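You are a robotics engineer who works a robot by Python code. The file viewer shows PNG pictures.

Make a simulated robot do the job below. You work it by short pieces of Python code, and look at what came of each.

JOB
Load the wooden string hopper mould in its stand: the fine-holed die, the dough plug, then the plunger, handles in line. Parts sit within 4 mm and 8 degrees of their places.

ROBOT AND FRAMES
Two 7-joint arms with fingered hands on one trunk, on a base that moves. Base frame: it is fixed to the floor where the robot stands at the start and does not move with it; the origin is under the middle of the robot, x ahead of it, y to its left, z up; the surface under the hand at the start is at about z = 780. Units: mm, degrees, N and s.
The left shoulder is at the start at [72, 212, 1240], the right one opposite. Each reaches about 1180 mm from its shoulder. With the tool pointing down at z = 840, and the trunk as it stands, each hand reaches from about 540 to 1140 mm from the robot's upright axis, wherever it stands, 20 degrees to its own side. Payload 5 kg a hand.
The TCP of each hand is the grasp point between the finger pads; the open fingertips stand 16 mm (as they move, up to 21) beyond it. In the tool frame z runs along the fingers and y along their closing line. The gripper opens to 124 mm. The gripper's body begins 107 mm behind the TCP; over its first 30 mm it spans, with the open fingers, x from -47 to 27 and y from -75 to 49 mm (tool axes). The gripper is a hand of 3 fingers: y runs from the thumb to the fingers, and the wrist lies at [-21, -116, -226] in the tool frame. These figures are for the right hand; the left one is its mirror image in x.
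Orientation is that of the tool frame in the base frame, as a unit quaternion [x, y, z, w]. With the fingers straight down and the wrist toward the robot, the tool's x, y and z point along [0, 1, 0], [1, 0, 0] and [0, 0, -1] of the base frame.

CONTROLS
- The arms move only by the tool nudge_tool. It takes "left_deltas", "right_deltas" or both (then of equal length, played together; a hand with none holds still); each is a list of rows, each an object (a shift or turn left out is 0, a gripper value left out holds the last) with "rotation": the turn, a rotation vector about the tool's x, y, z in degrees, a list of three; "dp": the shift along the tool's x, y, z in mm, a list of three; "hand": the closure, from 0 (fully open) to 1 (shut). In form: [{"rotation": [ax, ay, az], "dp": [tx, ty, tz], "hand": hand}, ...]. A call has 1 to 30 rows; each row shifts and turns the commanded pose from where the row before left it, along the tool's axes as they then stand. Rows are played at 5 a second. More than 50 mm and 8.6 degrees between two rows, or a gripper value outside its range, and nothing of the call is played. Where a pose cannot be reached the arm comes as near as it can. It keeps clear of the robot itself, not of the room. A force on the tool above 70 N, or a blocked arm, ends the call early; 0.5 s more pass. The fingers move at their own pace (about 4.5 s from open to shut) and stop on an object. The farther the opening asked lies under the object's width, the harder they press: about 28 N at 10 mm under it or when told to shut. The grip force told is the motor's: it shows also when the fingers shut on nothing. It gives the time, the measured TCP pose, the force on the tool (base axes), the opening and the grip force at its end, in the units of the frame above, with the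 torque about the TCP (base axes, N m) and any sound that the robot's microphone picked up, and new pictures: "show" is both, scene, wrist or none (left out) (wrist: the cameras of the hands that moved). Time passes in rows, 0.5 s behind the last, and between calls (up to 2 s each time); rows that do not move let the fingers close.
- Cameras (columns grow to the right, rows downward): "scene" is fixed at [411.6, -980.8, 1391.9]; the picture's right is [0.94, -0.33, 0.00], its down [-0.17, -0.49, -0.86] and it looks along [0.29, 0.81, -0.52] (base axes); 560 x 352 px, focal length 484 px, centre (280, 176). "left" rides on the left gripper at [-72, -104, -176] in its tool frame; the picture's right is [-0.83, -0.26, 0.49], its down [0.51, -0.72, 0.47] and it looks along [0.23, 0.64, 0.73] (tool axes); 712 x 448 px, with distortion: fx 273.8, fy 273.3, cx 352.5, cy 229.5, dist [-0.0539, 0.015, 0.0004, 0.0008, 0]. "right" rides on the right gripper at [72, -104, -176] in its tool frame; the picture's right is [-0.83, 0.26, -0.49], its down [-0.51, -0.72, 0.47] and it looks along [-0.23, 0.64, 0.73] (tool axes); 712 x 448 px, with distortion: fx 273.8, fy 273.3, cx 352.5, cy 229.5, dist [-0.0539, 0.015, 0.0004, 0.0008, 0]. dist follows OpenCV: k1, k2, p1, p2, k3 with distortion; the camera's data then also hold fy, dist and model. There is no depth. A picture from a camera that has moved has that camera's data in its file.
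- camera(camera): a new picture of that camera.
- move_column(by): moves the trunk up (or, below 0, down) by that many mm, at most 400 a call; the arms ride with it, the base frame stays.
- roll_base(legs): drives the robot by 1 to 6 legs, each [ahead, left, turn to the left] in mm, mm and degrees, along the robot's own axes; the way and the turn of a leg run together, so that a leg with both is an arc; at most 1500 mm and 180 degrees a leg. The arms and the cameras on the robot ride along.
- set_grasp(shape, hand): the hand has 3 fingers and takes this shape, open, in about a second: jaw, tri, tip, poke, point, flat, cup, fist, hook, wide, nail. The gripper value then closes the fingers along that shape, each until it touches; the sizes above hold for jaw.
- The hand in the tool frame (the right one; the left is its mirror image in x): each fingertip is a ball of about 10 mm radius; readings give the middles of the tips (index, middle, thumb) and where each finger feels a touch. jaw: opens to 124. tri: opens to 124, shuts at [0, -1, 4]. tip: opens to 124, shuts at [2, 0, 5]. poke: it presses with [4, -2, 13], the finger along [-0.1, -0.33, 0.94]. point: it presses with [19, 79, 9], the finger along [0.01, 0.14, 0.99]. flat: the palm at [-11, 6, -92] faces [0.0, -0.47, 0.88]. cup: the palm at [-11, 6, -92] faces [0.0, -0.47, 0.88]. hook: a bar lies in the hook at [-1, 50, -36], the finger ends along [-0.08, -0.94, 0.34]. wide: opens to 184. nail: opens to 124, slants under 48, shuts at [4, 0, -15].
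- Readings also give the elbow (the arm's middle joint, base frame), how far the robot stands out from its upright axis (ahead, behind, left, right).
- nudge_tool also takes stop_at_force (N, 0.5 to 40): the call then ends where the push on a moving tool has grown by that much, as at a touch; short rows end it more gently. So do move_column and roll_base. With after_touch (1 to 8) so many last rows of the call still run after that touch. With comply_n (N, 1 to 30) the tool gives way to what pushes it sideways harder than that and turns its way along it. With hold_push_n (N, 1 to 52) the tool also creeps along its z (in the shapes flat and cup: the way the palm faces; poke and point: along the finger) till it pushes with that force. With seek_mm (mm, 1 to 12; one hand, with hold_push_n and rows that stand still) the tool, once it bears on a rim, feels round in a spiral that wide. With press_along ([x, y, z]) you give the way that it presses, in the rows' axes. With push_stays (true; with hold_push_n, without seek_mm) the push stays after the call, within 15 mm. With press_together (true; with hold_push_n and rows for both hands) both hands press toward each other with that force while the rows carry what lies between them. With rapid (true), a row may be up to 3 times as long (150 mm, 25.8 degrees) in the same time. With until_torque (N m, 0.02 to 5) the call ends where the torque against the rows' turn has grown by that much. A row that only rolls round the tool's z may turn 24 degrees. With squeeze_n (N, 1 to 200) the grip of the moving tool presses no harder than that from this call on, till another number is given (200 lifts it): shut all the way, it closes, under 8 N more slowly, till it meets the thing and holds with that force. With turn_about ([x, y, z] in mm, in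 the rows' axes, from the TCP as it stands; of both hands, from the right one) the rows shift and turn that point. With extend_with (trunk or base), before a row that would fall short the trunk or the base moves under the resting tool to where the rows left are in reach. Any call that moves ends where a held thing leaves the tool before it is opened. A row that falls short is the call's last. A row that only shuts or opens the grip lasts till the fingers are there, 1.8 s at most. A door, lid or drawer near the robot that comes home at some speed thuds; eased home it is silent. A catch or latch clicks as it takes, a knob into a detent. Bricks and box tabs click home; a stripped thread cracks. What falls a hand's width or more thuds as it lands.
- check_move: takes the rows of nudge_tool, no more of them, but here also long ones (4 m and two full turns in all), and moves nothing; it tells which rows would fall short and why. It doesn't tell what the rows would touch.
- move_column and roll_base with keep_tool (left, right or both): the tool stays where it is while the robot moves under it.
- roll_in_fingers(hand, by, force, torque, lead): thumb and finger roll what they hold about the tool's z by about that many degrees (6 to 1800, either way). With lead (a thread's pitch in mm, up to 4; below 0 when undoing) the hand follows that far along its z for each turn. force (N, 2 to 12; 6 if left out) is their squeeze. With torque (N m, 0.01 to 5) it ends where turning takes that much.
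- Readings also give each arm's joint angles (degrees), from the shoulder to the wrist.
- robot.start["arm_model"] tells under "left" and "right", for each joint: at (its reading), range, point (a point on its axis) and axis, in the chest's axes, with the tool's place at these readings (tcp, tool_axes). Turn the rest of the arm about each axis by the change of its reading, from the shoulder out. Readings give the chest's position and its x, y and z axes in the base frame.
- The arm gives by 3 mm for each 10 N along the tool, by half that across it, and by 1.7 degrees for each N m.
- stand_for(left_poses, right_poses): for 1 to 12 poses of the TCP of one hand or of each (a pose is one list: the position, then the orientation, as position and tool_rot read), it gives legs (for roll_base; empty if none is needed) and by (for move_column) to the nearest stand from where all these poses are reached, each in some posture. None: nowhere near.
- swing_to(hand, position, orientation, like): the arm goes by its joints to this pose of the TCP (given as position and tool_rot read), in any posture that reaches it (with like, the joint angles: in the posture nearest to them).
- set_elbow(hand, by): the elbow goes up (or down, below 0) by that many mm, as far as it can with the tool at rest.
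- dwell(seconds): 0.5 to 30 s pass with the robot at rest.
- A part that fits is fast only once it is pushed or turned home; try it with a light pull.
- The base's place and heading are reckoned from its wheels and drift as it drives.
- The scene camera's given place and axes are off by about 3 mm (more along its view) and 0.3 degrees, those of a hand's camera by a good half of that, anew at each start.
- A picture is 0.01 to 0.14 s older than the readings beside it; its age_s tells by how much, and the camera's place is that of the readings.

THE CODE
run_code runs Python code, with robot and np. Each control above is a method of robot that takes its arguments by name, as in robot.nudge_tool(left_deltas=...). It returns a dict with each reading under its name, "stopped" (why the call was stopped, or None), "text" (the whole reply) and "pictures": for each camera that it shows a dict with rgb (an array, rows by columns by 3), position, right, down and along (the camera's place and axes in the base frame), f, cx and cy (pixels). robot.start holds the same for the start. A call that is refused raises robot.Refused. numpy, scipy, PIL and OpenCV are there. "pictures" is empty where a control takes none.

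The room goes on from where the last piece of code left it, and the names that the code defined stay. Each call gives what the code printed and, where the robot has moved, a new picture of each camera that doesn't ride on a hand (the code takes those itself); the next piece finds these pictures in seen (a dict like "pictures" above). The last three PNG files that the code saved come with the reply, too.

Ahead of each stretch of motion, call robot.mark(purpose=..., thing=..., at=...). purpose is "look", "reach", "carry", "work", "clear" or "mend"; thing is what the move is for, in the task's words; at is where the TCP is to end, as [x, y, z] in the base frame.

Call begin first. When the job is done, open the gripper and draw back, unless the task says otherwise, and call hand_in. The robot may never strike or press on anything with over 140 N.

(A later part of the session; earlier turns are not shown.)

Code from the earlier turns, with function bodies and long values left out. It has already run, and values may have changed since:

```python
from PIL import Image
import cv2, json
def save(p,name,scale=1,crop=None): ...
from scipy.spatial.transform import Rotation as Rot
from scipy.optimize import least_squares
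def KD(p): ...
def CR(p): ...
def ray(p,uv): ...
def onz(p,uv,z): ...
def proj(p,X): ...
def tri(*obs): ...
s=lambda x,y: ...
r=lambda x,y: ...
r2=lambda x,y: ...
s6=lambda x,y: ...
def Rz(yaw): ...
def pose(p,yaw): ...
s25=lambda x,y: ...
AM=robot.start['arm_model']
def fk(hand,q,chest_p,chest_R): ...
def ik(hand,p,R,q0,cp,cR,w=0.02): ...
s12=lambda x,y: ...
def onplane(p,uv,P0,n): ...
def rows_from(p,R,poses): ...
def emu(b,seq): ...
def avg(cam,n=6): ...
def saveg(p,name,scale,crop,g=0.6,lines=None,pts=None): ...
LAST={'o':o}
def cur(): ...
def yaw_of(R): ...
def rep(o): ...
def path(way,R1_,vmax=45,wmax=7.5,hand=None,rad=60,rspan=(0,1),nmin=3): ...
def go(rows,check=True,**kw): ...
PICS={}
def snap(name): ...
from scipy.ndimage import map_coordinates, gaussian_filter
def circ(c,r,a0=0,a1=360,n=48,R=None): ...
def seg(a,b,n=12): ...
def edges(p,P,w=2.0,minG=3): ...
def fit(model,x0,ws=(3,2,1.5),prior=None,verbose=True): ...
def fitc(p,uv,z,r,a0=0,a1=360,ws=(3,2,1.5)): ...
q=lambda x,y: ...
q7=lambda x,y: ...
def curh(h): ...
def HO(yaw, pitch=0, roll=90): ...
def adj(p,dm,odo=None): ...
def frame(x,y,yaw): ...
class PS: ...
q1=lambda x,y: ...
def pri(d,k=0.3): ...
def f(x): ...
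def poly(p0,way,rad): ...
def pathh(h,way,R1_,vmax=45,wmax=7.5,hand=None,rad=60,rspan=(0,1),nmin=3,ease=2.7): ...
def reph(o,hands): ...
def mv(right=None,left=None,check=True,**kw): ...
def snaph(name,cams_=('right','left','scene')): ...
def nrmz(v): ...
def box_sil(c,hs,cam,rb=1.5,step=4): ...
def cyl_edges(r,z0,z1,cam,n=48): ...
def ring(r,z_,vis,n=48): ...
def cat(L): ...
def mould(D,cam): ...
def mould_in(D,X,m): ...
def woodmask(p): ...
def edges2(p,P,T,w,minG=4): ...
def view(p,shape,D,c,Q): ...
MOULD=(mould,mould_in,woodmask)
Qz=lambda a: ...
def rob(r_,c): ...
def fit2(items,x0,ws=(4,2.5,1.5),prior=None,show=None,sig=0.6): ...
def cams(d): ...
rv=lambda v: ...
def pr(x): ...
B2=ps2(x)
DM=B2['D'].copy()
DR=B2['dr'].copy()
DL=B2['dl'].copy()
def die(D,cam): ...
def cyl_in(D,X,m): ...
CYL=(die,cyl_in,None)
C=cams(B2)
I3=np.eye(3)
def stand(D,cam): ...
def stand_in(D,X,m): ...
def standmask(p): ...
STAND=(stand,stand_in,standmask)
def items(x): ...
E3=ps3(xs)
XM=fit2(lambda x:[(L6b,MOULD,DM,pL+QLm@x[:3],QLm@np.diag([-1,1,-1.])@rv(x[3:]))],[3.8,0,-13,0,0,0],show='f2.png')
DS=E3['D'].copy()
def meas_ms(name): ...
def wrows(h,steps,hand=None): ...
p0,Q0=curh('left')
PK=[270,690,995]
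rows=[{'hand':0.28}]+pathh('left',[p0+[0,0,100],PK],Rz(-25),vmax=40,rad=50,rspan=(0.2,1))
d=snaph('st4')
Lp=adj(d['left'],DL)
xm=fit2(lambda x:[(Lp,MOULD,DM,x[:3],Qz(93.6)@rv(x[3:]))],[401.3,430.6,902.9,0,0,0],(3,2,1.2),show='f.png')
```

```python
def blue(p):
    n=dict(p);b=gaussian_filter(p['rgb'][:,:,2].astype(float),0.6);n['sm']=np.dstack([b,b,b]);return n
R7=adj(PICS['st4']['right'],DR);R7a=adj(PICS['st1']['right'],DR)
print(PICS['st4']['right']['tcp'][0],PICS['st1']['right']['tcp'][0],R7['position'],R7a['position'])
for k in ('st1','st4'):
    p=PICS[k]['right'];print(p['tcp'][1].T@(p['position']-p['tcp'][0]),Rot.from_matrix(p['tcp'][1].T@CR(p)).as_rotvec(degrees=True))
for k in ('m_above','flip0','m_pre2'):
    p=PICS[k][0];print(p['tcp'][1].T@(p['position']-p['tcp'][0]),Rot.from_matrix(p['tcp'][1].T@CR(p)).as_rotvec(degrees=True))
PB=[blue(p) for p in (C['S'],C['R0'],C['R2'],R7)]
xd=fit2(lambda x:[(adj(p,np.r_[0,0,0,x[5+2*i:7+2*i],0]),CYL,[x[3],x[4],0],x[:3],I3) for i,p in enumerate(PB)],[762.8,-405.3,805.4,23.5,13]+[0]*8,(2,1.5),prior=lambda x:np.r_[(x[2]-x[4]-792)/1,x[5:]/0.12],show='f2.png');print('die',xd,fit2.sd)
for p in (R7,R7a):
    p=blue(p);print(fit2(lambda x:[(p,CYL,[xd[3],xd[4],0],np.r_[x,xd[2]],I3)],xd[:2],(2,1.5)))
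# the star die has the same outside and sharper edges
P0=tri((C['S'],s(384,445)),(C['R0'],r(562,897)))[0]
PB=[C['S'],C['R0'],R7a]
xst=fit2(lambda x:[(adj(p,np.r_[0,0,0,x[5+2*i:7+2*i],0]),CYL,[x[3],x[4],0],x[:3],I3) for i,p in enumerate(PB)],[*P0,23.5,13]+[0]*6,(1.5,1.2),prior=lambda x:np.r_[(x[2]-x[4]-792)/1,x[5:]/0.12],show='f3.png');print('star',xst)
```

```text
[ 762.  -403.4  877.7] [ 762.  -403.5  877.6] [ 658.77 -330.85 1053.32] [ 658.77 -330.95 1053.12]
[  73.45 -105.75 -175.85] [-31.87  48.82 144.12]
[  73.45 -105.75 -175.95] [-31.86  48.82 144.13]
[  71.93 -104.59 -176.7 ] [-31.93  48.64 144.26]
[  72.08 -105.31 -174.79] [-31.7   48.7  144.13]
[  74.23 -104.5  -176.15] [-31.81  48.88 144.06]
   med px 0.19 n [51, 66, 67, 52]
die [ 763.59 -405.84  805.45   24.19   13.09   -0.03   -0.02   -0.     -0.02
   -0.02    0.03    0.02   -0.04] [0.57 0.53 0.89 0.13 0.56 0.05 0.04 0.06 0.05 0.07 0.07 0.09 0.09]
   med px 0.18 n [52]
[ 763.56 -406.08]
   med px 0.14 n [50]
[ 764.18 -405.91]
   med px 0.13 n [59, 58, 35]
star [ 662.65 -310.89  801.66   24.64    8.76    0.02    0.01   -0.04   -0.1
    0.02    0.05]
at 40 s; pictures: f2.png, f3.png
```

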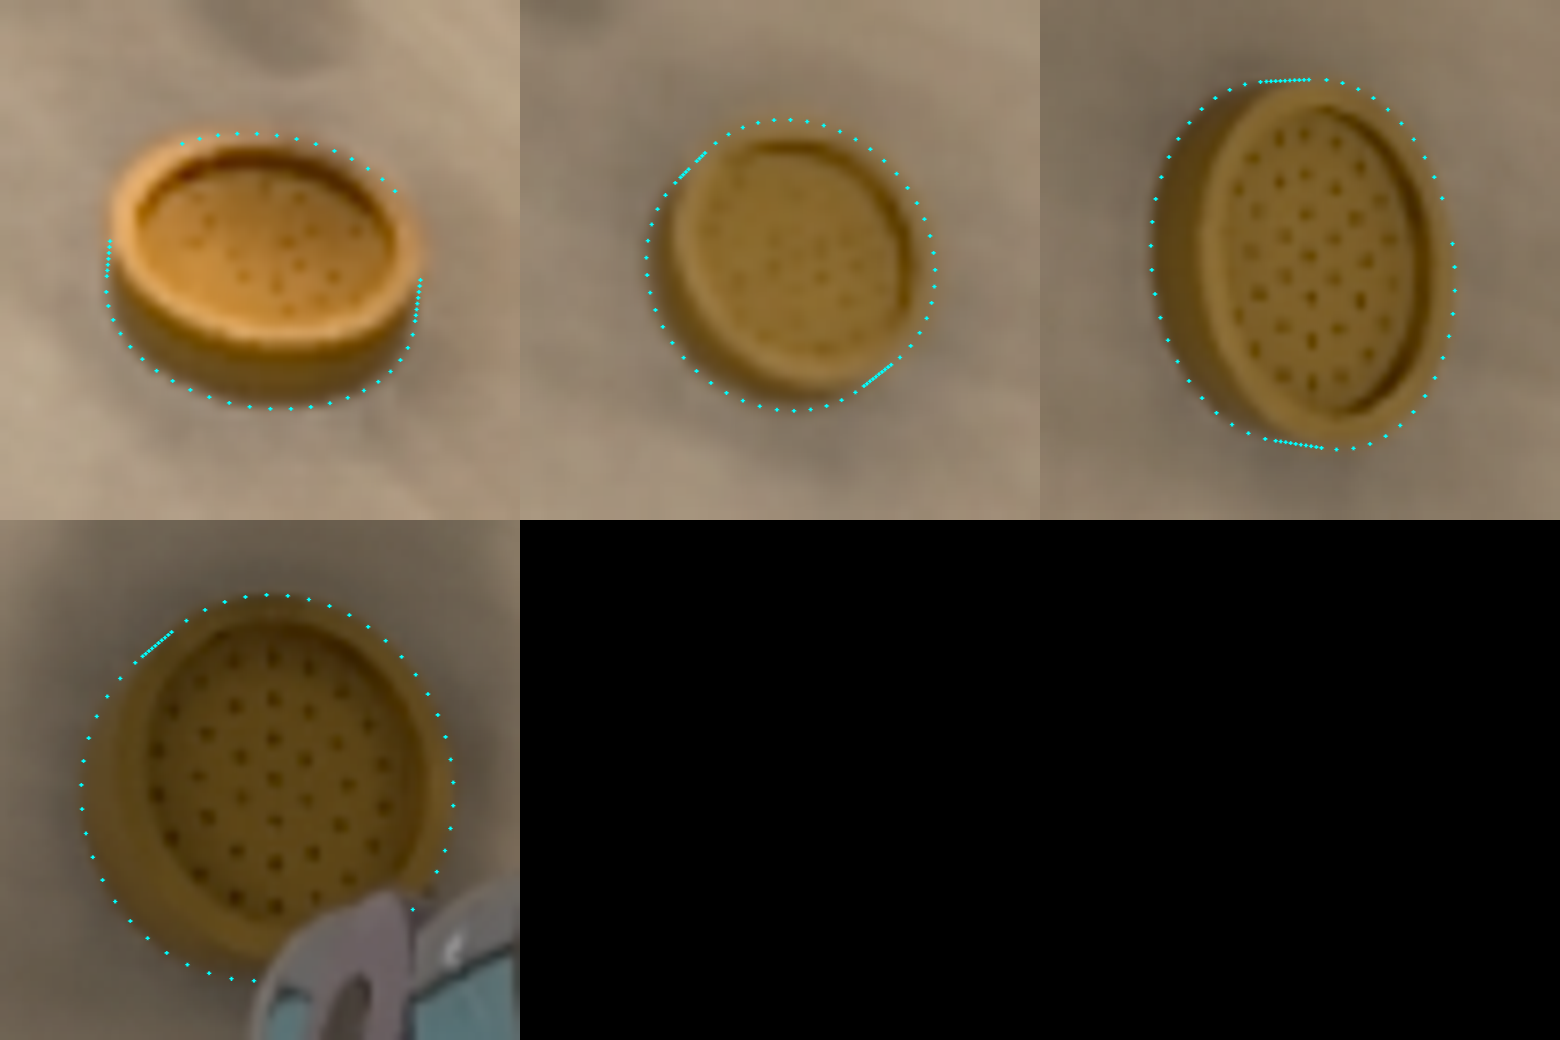

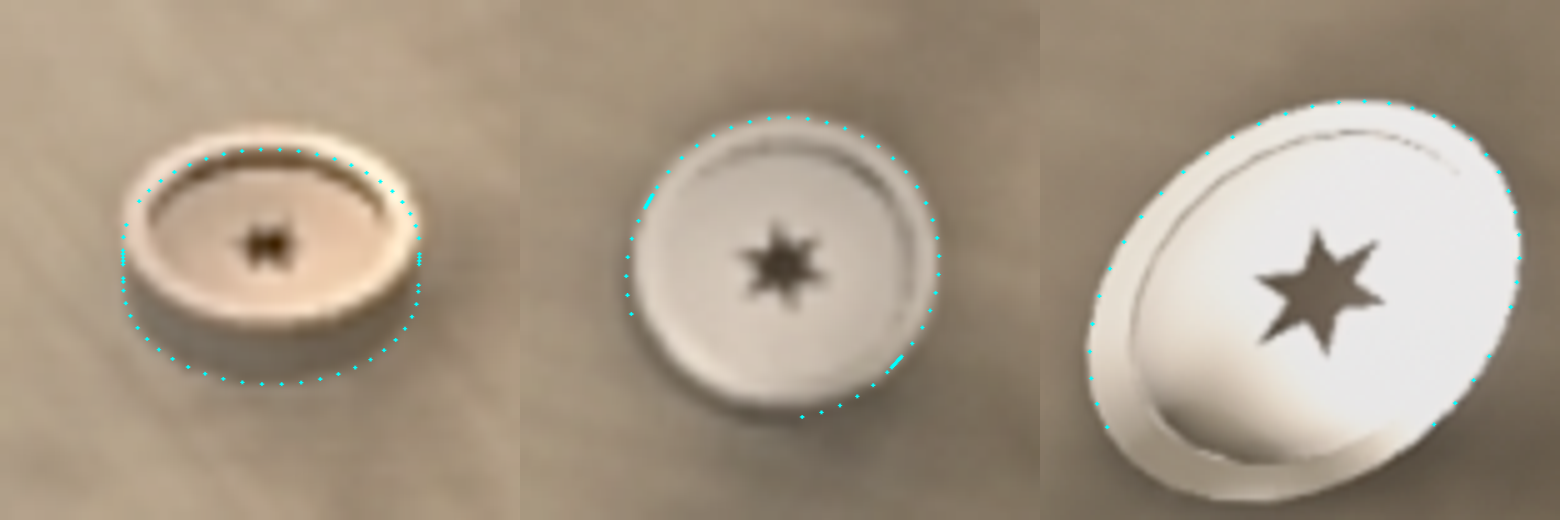

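```python
robot.mark(purpose='reach',thing='fine-holed die',at=[764,-402.5,809.5])
mv(right=pathh('right',[[763.9,-402.6,809.3]],Rz(0),vmax=22,hand=0.53))
d=snaph('d1',('right','scene'));Rp=adj(d['right'],DR);pR,QR=curh('right')
print(QR.T@(d['right']['position']-pR))
DD=[24.1,13.1,0]
x=fit2(lambda x:[(blue(Rp),(die,cyl_in,woodmask),DD,x,I3)],xd[:3],(3,2,1.5),show='f.png');print(x,fit2.sd,QR.T@(x-pR))
saveg(Rp,'r.png',7,(280,220,420,380),0.55,lines=[circ(x,24.1)]);saveg(d['scene'],'s.png',14,(322,235,392,300),0.6)
```

```text
t 41.5 stopped: None chest [-183.4, 58.5, 1250.5]
  right p [ 762.5 -400.7  810.3] yaw 0.00 z [-0.004, 0.001, -1.0] F [0.4, -1.2, 0.3] T [0.0, 0.0, -0.02] w 57.6 gf 0.1
     tips [[7.6, 38.8, 5.1], [-15.4, 37.9, 4.2], [-0.4, -39.8, 4.2]] q [0.2, 52.8, 53.4, 74.1, 50.4, -61.6, 3.6] elbow [203.8, -417.8, 995.5]
[  71.95 -104.94 -174.15]
   med px 0.27 n [34]
[ 761.25 -405.54  808.26] [0.95 0.46 1.72] [-4.84 -1.24  2.03]
at 41 s; pictures: scene, f.png, r.png, s.png
```

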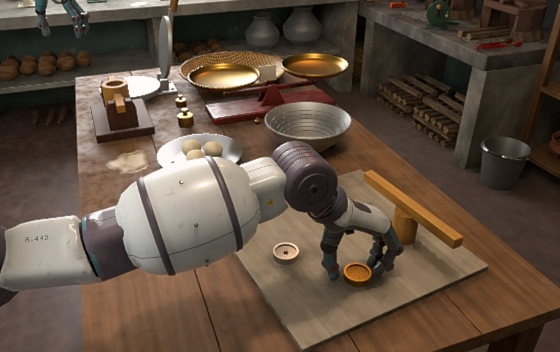

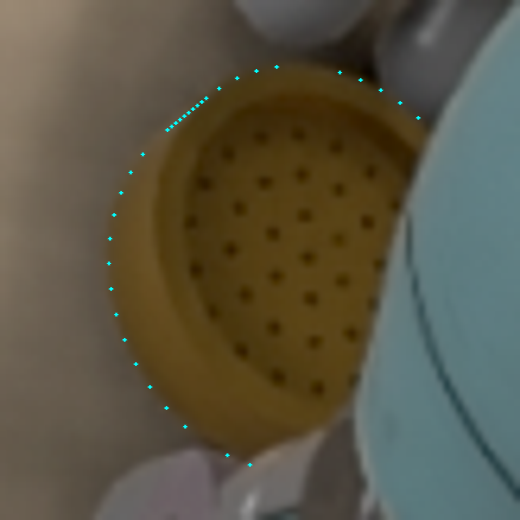

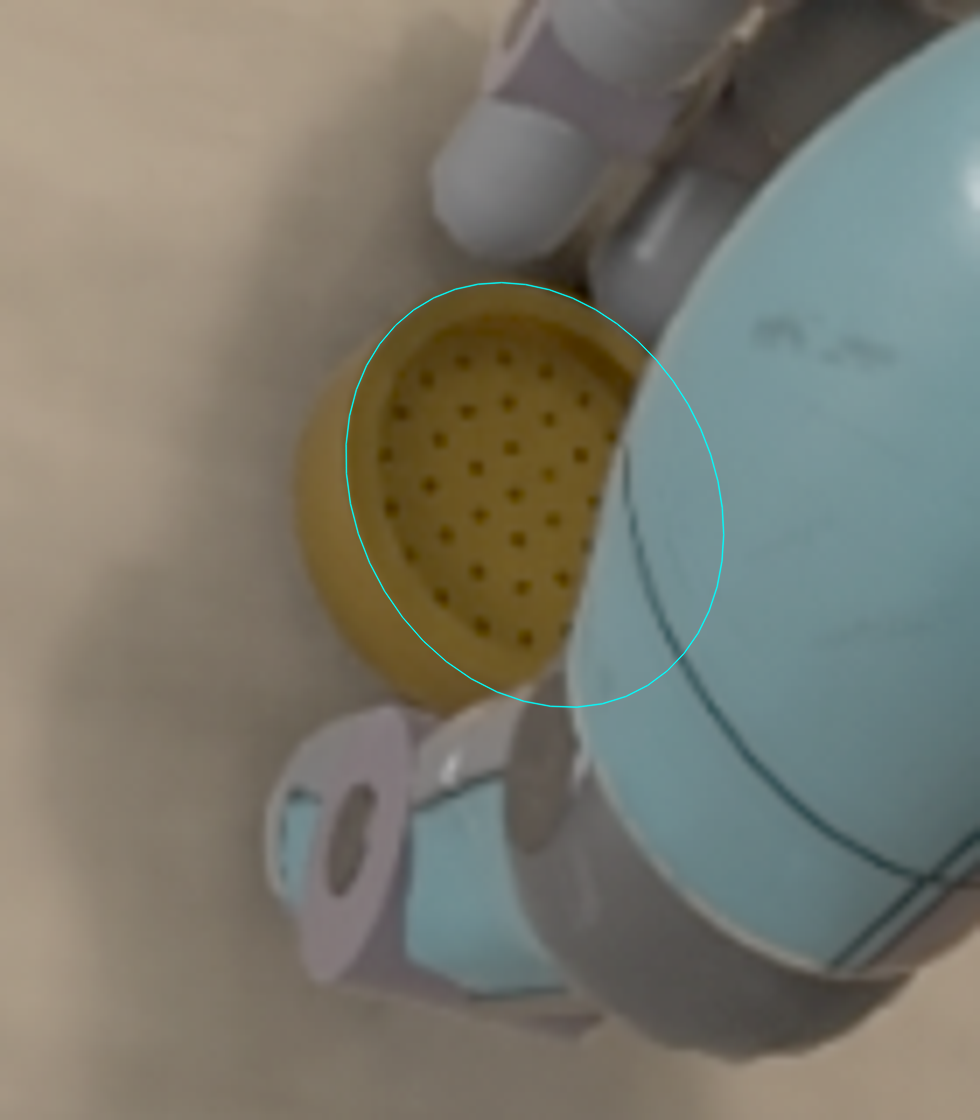

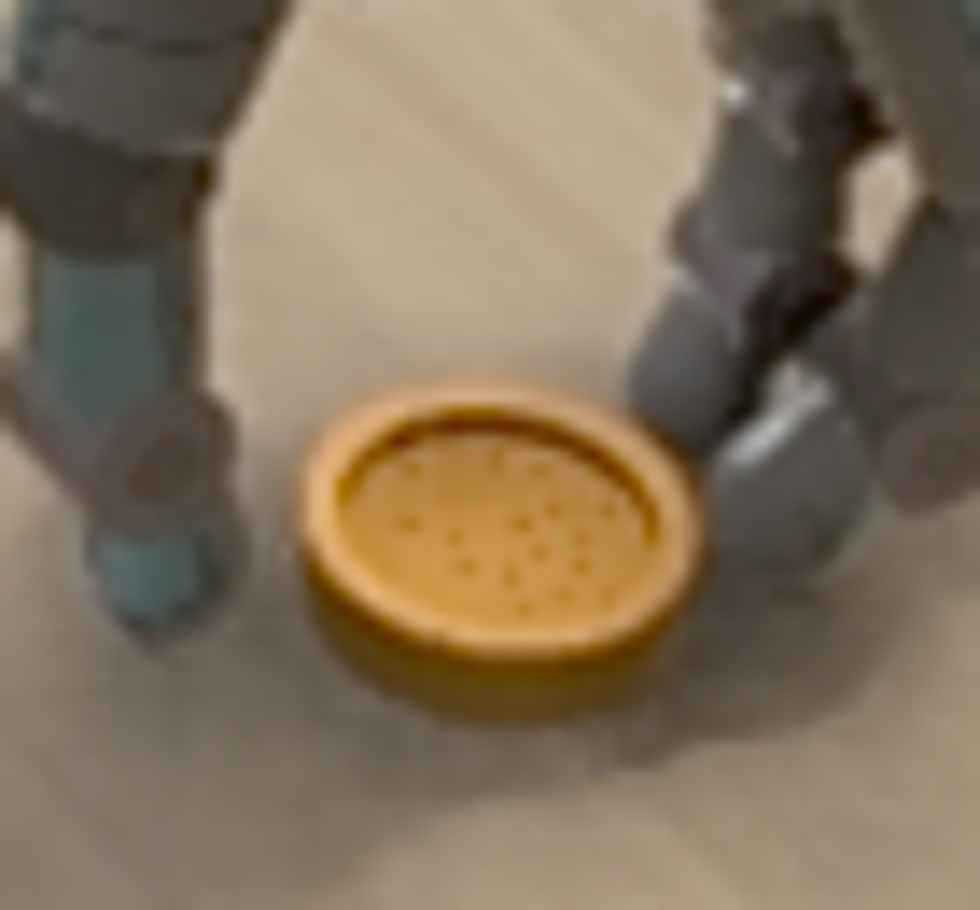

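```python
allR=[PICS[k][0] for k in('m_above','m_pre','m_grip','m_pre2','m_grip2')]+[PICS[k]['right'] for k in('ho1','ho4','st1','d1')]
CT=np.mean([p['tcp'][1].T@(p['position']-p['tcp'][0]) for p in allR],0);QT=Rot.from_matrix([p['tcp'][1].T@CR(p) for p in allR]).mean().as_matrix();print(CT)
def intool(p):
    n=dict(p);n.update(position=(CT+[72,-104,-176])/2,right=QT[:,0],down=QT[:,1],along=QT[:,2]);return adj(n,DR)
Tp=intool(PICS['d1']['right']);print('index tip px',(proj(Tp,[[8.2,38.3,4.8],[-15.7,38.3,4.8]])-[280,220])*7)
FT=np.array([[0,1,0],[1,0,0],[0,0,-1.]])
print(fit2(lambda x:[(blue(Tp),(die,cyl_in,woodmask),DD,x,FT)],[-4,0,4],(3,2,1.5)))
mv(right=[{'dp':[-0.9,0,0.7],'hand':0.8},{'hand':0.85}],check=False,squeeze_n=12)
d=snaph('d2',('right','scene'));saveg(d['right'],'r.png',7,(280,220,420,380),0.55);saveg(d['scene'],'s.png',14,(322,235,392,300),0.6)
```

```text
[  72.5  -104.86 -175.66]
index tip px [[521.49 183.66]
 [678.11 276.65]]
   med px 0.27 n [35]
[-4.   -0.07  0.2 ]
t 42.9 stopped: None chest [-183.5, 58.6, 1250.5]
  right p [ 761.9 -403.3  808.7] yaw 0.00 z [-0.004, 0.001, -1.0] F [0.6, 0.4, 0.1] T [-0.02, 0.02, 0.02] w 40.8 gf 11.7
     tips [[8.7, 29.1, 4.7], [-15.3, 29.8, 4.3], [-0.1, -31.0, 3.4]] q [0.2, 52.9, 53.4, 73.9, 50.5, -61.4, 3.4] elbow [205.9, -418.3, 997.3]
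   >> right_touch: [[6.3, 22.5, 5.6], [-13.1, 23.0, 5.4], [-0.4, -22.6, 3.5]]
at 43 s; pictures: scene, r.png, s.png
```

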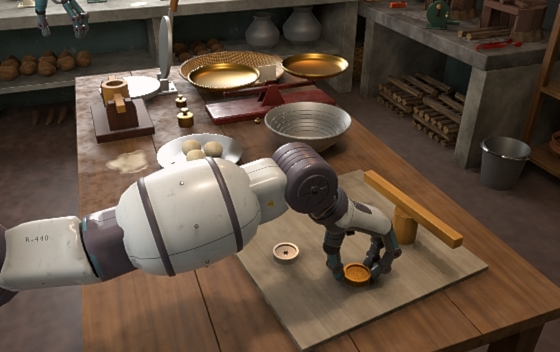

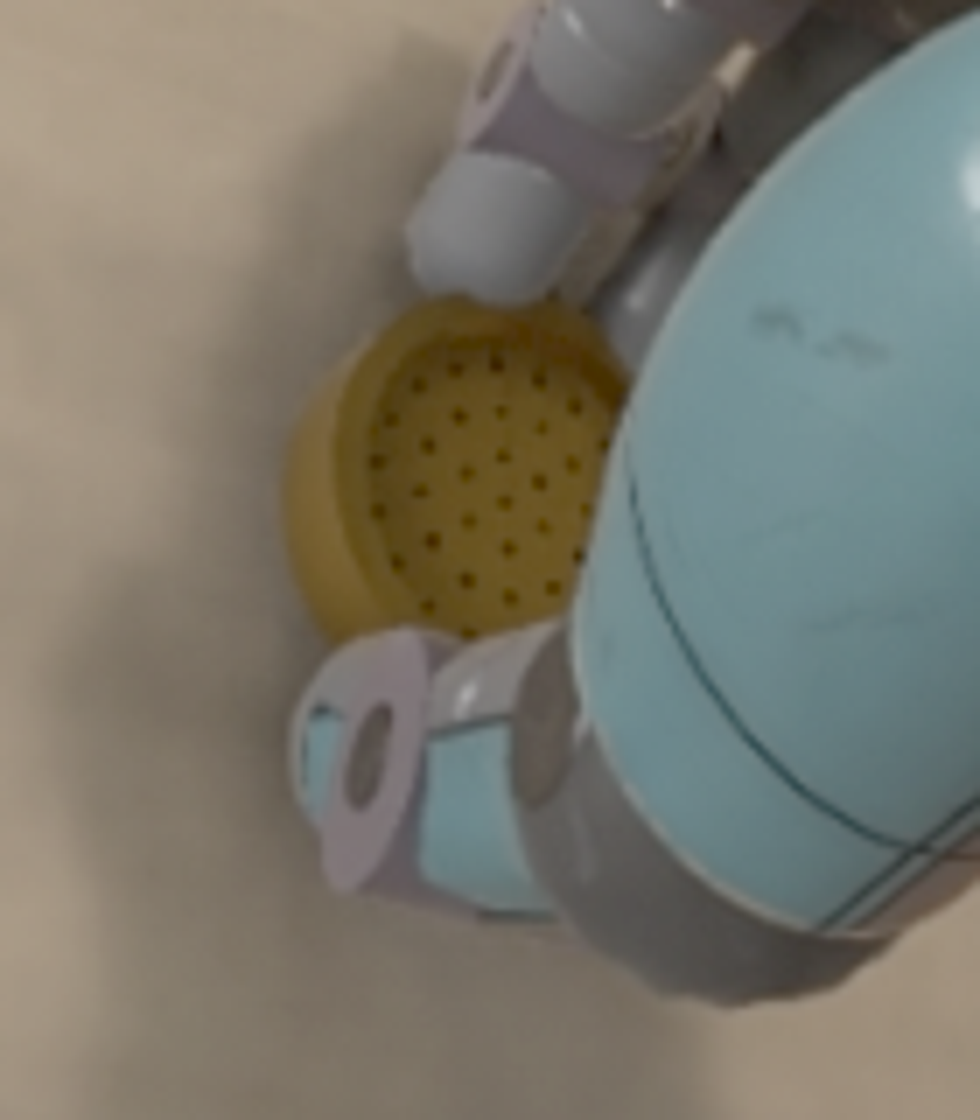

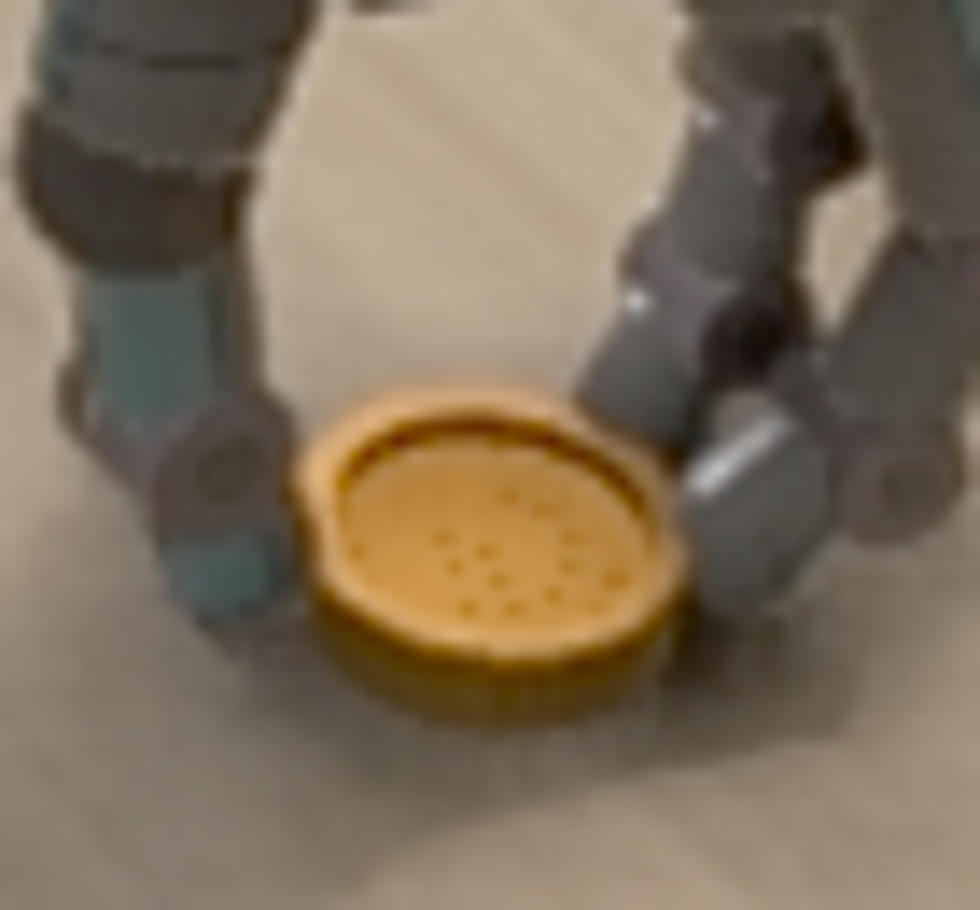

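```python
o=LAST['o'];cp=np.array(o['chest position']);cR=np.array(o['chest axes']).T
def swivel(p,R,q0,zs):
    rg=np.array(AM['right']['range']);q=np.array(q0,float)
    for ez in zs:
        def f(q):
            a,b,pts=fk('right',q,cp,cR);return np.r_[a-p,Rot.from_matrix(b@R.T).as_rotvec()*300,0.1*(pts[3][2]-ez)]
        r_=least_squares(f,np.clip(q,rg[:,0]+.5,rg[:,1]-.5),bounds=(rg[:,0],rg[:,1]));q=r_.x
        print('    ',np.round(q),np.round(fk('right',q,cp,cR)[2][3]),round(np.linalg.norm(r_.fun[:6]),1))
for p,y in [((580,15,990),15),((480,250,990),25),((401,433,990),30),((401,433,915),30),((401,433,1020),3.6)]:
    print(p,y);swivel(np.array(p),Rz(y),[60,40,-30,110,45,-90,60],[1200,1100,1000,900])
```

```text
(580, 15, 990) 15
     [-39.  78.  66. 125.  54. -72.  60.] [ 291. -439. 1200.] 0.0
     [ -2.  70.  39. 125.  50. -83.  51.] [ 284. -419. 1100.] 0.0
     [ 16.  58.  31. 125.  44. -94.  41.] [ 275. -368. 1000.] 0.0
     [  30.   42.   31.  125.   32. -106.   25.] [ 262. -263.  900.] 0.0
(480, 250, 990) 25
     [100.  73. -74. 127.  50. -83.  76.] [ 424. -259. 1200.] 0.0
     [ 69.  66. -37. 127.  44. -93.  67.] [ 408. -245. 1100.] 0.0
     [  56.   53.  -18.  127.   37. -103.   55.] [ 376. -205. 1000.] 0.0
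     [  51.   36.   -4.  127.   23. -112.   38.] [ 317. -122.  900.] 0.0
(401, 433, 990) 30
     [109.  49. -84. 117.  49. -89.  84.] [ 461.  -60. 1200.] 0.0
     [ 91.  46. -61. 117.  41. -98.  74.] [ 441.  -51. 1100.] 0.0
     [  76.   36.  -41.  117.   30. -107.   61.] [ 395.  -21. 1000.] 0.0
     [  64.   20.  -22.  117.   11. -115.   40.] [299.  46. 900.] 0.0
(401, 433, 915) 30
     [111.  49. -95. 116.  44. -81.  90.] [ 461.  -56. 1200.] 0.0
     [ 91.  47. -71. 116.  38. -90.  79.] [ 442.  -65. 1100.] 0.0
     [ 74.  41. -50. 116.  28. -98.  67.] [ 398.  -55. 1000.] 0.0
     [  61.   27.  -30.  116.   14. -105.   49.] [316. -15. 900.] 0.0
(401, 433, 1020) 3.6
     [ 110.   43.  -81.  113.   51. -109.  106.] [ 456.   -2. 1200.] 0.0
     [ 100.   41.  -68.  113.   44. -115.   99.] [ 446.    4. 1140.] 1.0
     [  99.   40.  -67.  114.   43. -115.   99.] [ 445.    3. 1134.] 3.3
     [  98.   40.  -66.  114.   43. -115.   98.] [ 444.    2. 1128.] 5.7
at 43 s; pictures: none, as the robot has not moved
```

```python
MOUTH=np.array([401.2,430.6,902.9])
T=MOUTH-Rz(30)@np.array([-3.6,0,0])+[0,0,32]
p0,_=curh('right')
rows=pathh('right',[p0+[0,0,170],T+[0,0,70],T],Rz(30),vmax=47,rad=90,rspan=(0.1,0.9),ease=3.7);print(len(rows))
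robot.mark(purpose='carry',thing='fine-holed die',at=T.tolist())
mv(right=rows)
d=snaph('d3');saveg(d['right'],'r.png',4,(160,190,480,420),0.6);saveg(d['left'],'l.png',9,(395,55,515,175),0.6);saveg(d['scene'],'s.png',9,(70,40,180,150),0.7)
```

```text
27
t 49.1 stopped: None chest [-183.2, 60.8, 1249.4]
  right p [400.7 433.1 931.7] yaw 29.84 z [0.006, -0.01, -1.0] F [-0.2, 0.3, -1.6] T [-0.03, -0.01, -0.02] w 40.7 gf 11.4
     tips [[9.2, 29.5, 3.5], [-14.7, 31.2, 4.3], [-0.6, -31.3, 4.1]] q [-41.5, 138.4, 52.5, 116.5, 54.1, -66.3, 103.4] elbow [447.0, -13.5, 1359.1]
   >> right_touch: [[6.2, 22.9, 5.5], [-13.0, 22.5, 4.8], [-1.3, -23.2, 3.9]]
at 49 s; pictures: scene, r.png, l.png, s.png
```

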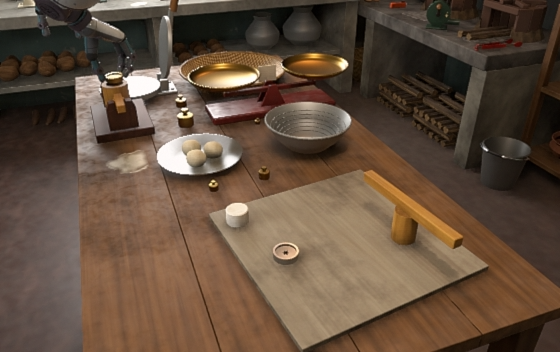

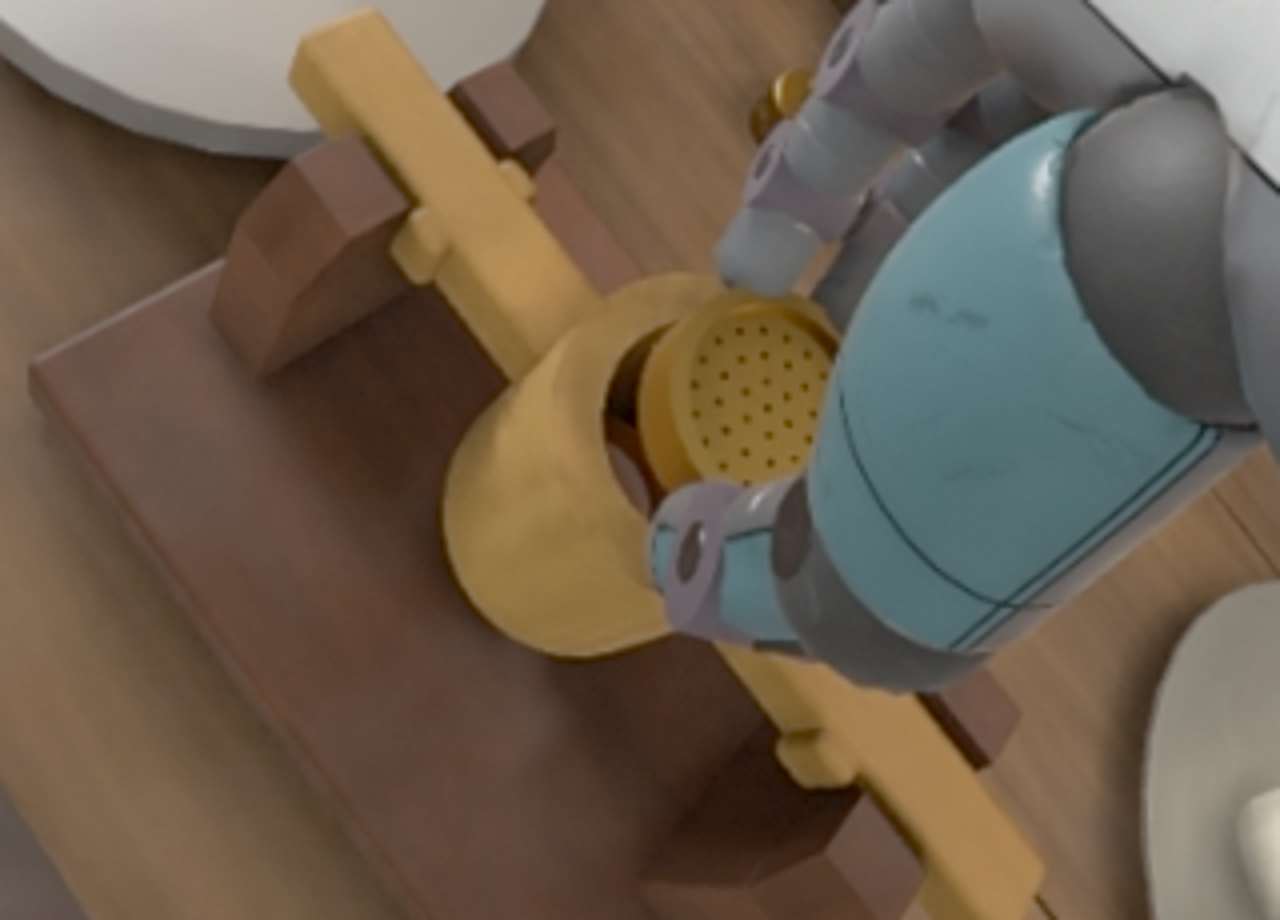

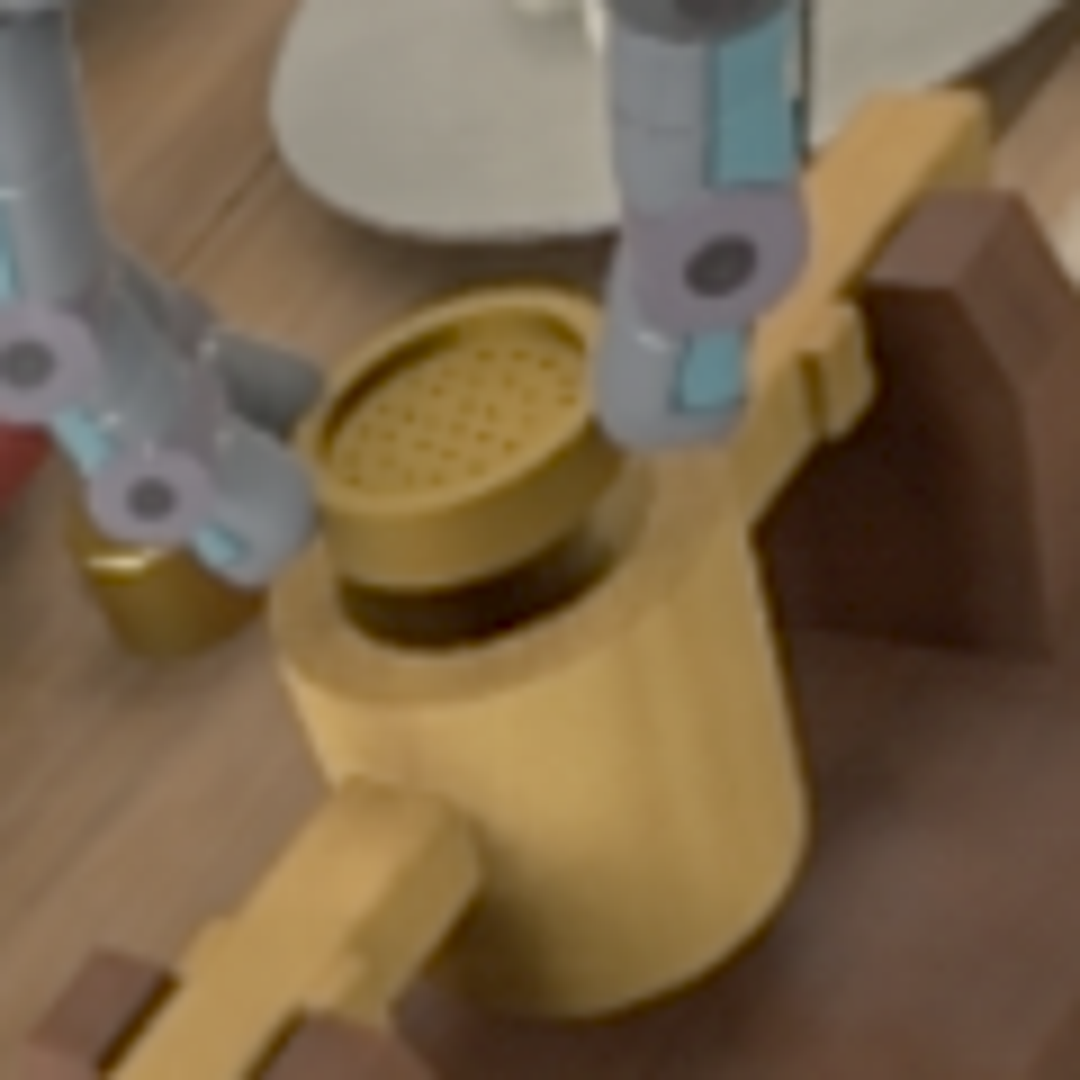

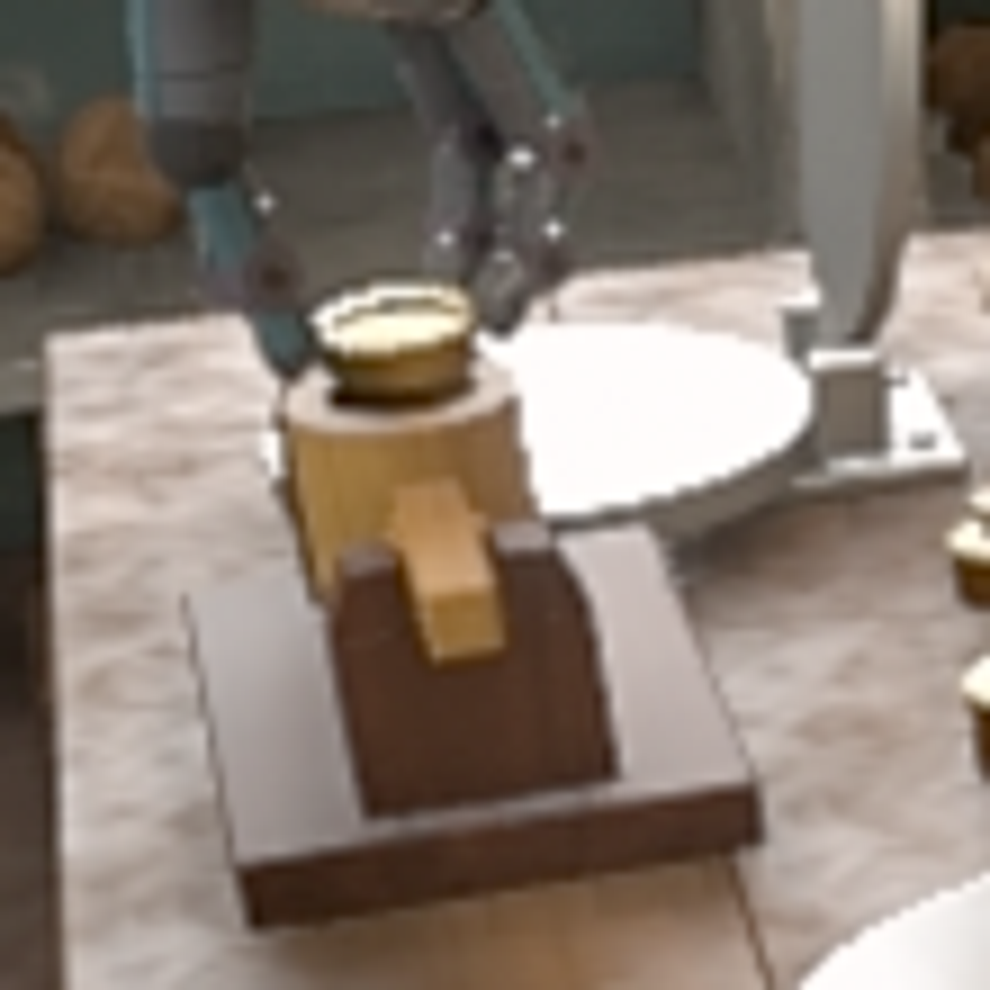

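```python
QM=Qz(93.6)
def woodmask2(p):
    hsv=cv2.cvtColor(p['rgb'],cv2.COLOR_RGB2HSV);m=(hsv[...,0]>13)&(hsv[...,0]<28)&(hsv[...,1]>110)
    return cv2.dilate(m.astype(np.uint8),np.ones((3,3)))>0
MOULD2=(mould,mould_in,woodmask2)
def hullmask(p,P,grow=2):
    m=np.zeros(p['rgb'].shape[:2],np.uint8);cv2.fillConvexPoly(m,cv2.convexHull(np.round(proj(p,P)-0.5).astype(np.int32)),1)
    return cv2.dilate(m,np.ones((2*grow+1,2*grow+1)))>0
def shifted(p,x):
    """camera moved by x[:3] and turned about the mouth by x[3:]"""
    Q=rv(x[3:6]);C_=Q@CR(p);n=dict(p);n.update(position=Q@(np.array(p['position'])-MOUTH)+MOUTH+x[:3],right=C_[:,0],down=C_[:,1],along=C_[:,2]);return n
def register(p,x0,hide=(),ws=(3,2,1.2),show=None,sp=4):
    p=dict(p);x0=np.array(x0,float)
    if 'sm' not in p: p['sm']=gaussian_filter(p['rgb'].astype(float),(0.5,0.5,0))
    fr=np.ones(p['rgb'].shape[:2],bool)
    for P in hide: fr&=~hullmask(shifted(p,x0),P)
    p['free']=fr
    x=fit2(lambda x:[(shifted(p,x),MOULD2,DM,MOUTH,QM)],x0,ws,prior=lambda x:np.r_[x[:3]/sp,x[3:]/0.3],show=show);print('   reg',x,fit2.sd)
    n=shifted(p,x);n.pop('free');return n,x
def cylpts(c,r_,h): return np.r_[circ(c,r_),circ(np.array(c)-[0,0,h],r_)]
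d=PICS['d3'];pR,QR=curh('right');cd=pR+QR@[-3.6,0,3]
hide=[cylpts(cd,25,14)]
Rr,xr=register(adj(d['right'],DR),np.zeros(6),hide,show='f.png')
Lr,xl=register(adj(d['left'],DL),[4.5,-0.4,-1.7,0,0,0],hide,show='f2.png')
Sr,xsn=register(adj(PICS['st4']['scene'],B2['ds'],B2['odo']),np.zeros(6),ws=(1.5,1.2),sp=2)
def withimg(p,q_):
    n=dict(p);n['rgb']=q_['rgb'];n['sm']=gaussian_filter(q_['rgb'].astype(float),(0.5,0.5,0));n.pop('wm',None);return n
Sr=withimg(Sr,d['scene'])
def tiles(pics,centre,half,name,lines=None,pts=None,size=600,g=0.6):
    ims=[]
    for p in pics:
        uv=proj(p,centre)[0];k=np.max(np.linalg.norm(proj(p,circ(centre,half))-uv,axis=1));k=int(k)+1
        x0_,y0_=int(uv[0]-k),int(uv[1]-k)
        saveg(p,'/tmp/t.png',size/(2*k),(x0_,y0_,x0_+2*k,y0_+2*k),g,lines,pts);ims.append(np.array(Image.open('/tmp/t.png').resize((size,size))))
    Image.fromarray(np.hstack(ims)).save(name)
c0,e=tri((Rr,(160+766/4,190+408/4)),(Lr,(395+468/9,55+420/9)));print(c0-MOUTH,e)
tiles([Rr,Lr,Sr],cd-[0,0,8],40,'t.png',[circ(cd,24),circ(MOUTH,24.5)])
```

```text
med px 0.13 n [104]
   reg [ 1.79 -1.89 -1.21 -0.04 -0.14  0.07] [0.2  0.15 0.34 0.14 0.17 0.09]
   med px 0.10 n [109]
   reg [ 3.25 -0.85 -0.39 -0.03 -0.17  0.07] [0.56 0.46 0.68 0.17 0.22 0.15]
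   med px 0.25 n [64]
   reg [ 2.23 -0.03 -0.26  0.13  0.01 -0.1 ] [0.49 1.87 0.76 0.25 0.29 0.24]
[-0.3  -2.01 21.4 ] [array([-0.3,  0.4]), array([-0.2, -0.1])]
at 49 s; pictures: f2.png, t.png, t.png
```

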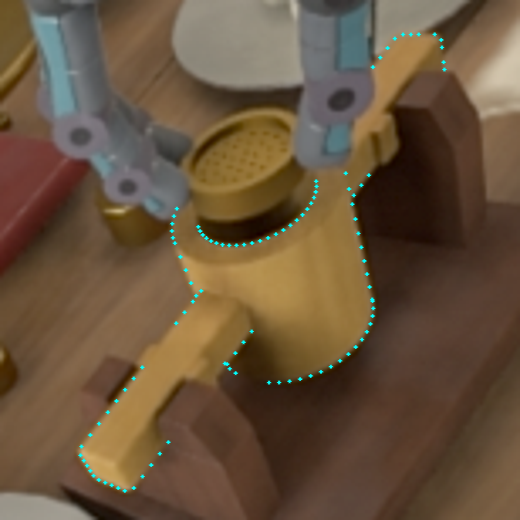

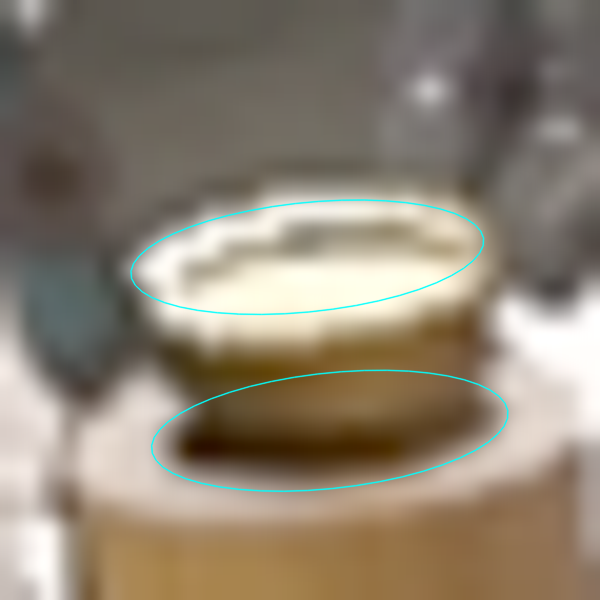

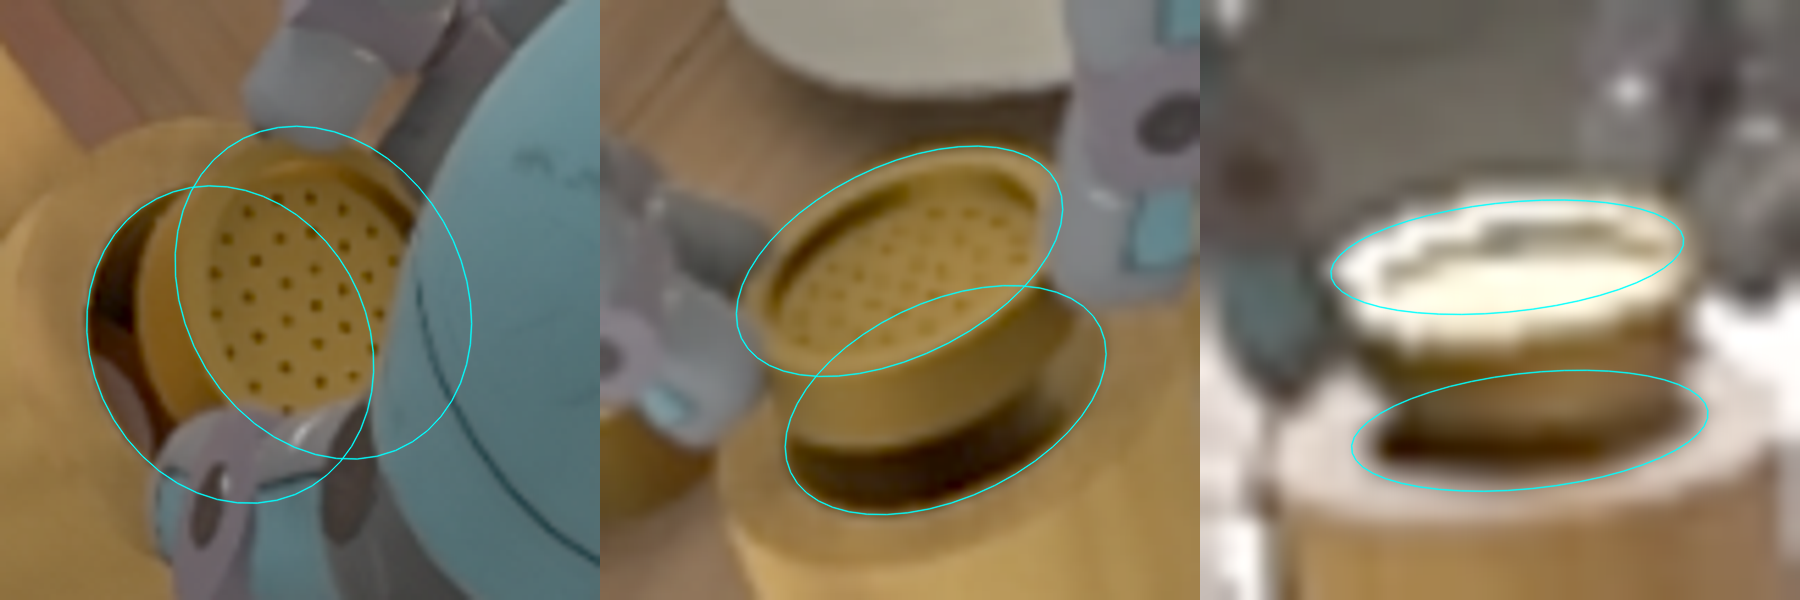

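```python
from scipy.ndimage import gaussian_laplace, maximum_filter
PAT=np.array([[0,0,0]]+[[k*np.cos(2*np.pi*i/(6*k)),k*np.sin(2*np.pi*i/(6*k)),0] for k in(1,2,3) for i in range(6*k)])
def blobs(p,uv0,rad,sg=0.9,th=0.012):
    g=np.log(p['rgb'][:,:,:2].astype(float).mean(2)+10);Lg=gaussian_laplace(g,sg);out=[]
    for y,x in zip(*np.where((Lg==maximum_filter(Lg,3))&(Lg>th))):
        if np.hypot(x+.5-uv0[0],y+.5-uv0[1])<rad:
            dx=(Lg[y,x-1]-Lg[y,x+1])/(2*(Lg[y,x-1]-2*Lg[y,x]+Lg[y,x+1]));dy=(Lg[y-1,x]-Lg[y+1,x])/(2*(Lg[y-1,x]-2*Lg[y,x]+Lg[y+1,x]))
            out.append((x+.5+dx,y+.5+dy))
    return np.array(out)
def match(p,bl,c,Q,sp,tol=1.3):
    best=None
    for a in np.arange(0,60,1.5):
        uv=proj(p,PAT*sp@(Q@Qz(a)).T+c);D_=np.linalg.norm(uv[:,None]-bl[None],axis=2);sc=np.minimum(D_.min(1),tol).sum()
        if best is None or sc<best[0]: best=(sc,a,D_.min(1)<tol,D_.argmin(1))
    return best[1],best[2],bl[best[3][best[2]]]
res={}
for nm,p,uv0 in [('R7',R7,(280+469/12,270+479/12)),('R2',C['R2'],(370+436/14,360+719/14)),('d1',adj(PICS['d1']['right'],DR),(280+516/7,220+494/7)),('d2',adj(PICS['d2']['right'],DR),(280+505/7,220+502/7))]:
    c=onz(p,uv0,801.5);bl=blobs(p,uv0,24);a,ok,uv=match(p,bl,c,I3,5.3)
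    r_=least_squares(lambda x:(proj(p,PAT[ok]*x[2]@(rv([x[3],x[4],0])@Qz(x[5])).T+[x[0],x[1],801.5])-uv).ravel(),[c[0],c[1],5.3,0,0,a],loss='cauchy',f_scale=0.3)
    print(nm,ok.sum(),np.round(r_.x,3).tolist(),np.median(abs(r_.fun)))
M=[]
for p,uv0,rad,sg,th,tol in[(Rr,(160+766/4,190+408/4),24,.9,.012,1.3),(Lr,(395+468/9,55+420/9),15,.7,.005,1.0)]:
    c=onz(p,uv0,c0[2]);a,ok,uv=match(p,blobs(p,uv0,rad,sg,th),c,I3,5.3,tol);M.append((p,ok,uv));print(a,ok.sum())
r_=least_squares(lambda x:np.concatenate([(proj(p,PAT[ok]*x[6]@(rv([x[3],x[4],0])@Qz(x[5])).T+x[:3]+MOUTH)-uv).ravel() for p,ok,uv in M]),[*(c0-MOUTH),0,0,a,5.3],loss='cauchy',f_scale=0.3)
print(r_.x,np.median(abs(r_.fun)),np.sqrt(np.diag(np.linalg.inv(r_.jac.T@r_.jac)))*0.25)
XD=r_.x;Qd=rv([XD[3],XD[4],0]);ct=MOUTH+XD[:3]+Qd[:,2]*4
tiles([Rr,Lr,Sr],cd-[0,0,8],36,'f.png',[circ(ct,23.8,R=Qd),circ(ct-Qd[:,2]*14,23.8,R=Qd)])
```

```text
R7 37 [763.212, -405.535, 5.483, 0.409, -0.252, 22.925] 0.09979592430437378
R2 37 [763.231, -404.621, 5.479, 1.783, 0.393, 23.073] 0.11187805830553543
d1 35 [762.308, -405.465, 5.409, 0.635, -0.209, 22.822] 0.0906575123840696
d2 33 [761.338, -405.034, 5.447, 0.025, -0.121, 21.844] 0.08569753869181795
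51.0 31
39.0 11
[ 2.17 -2.3  18.84  0.99 -0.39 51.87  5.48] 0.07880631489499024 [0.21 0.05 0.29 0.61 0.58 0.25 0.03]
at 49 s; pictures: t.png, f.png
```

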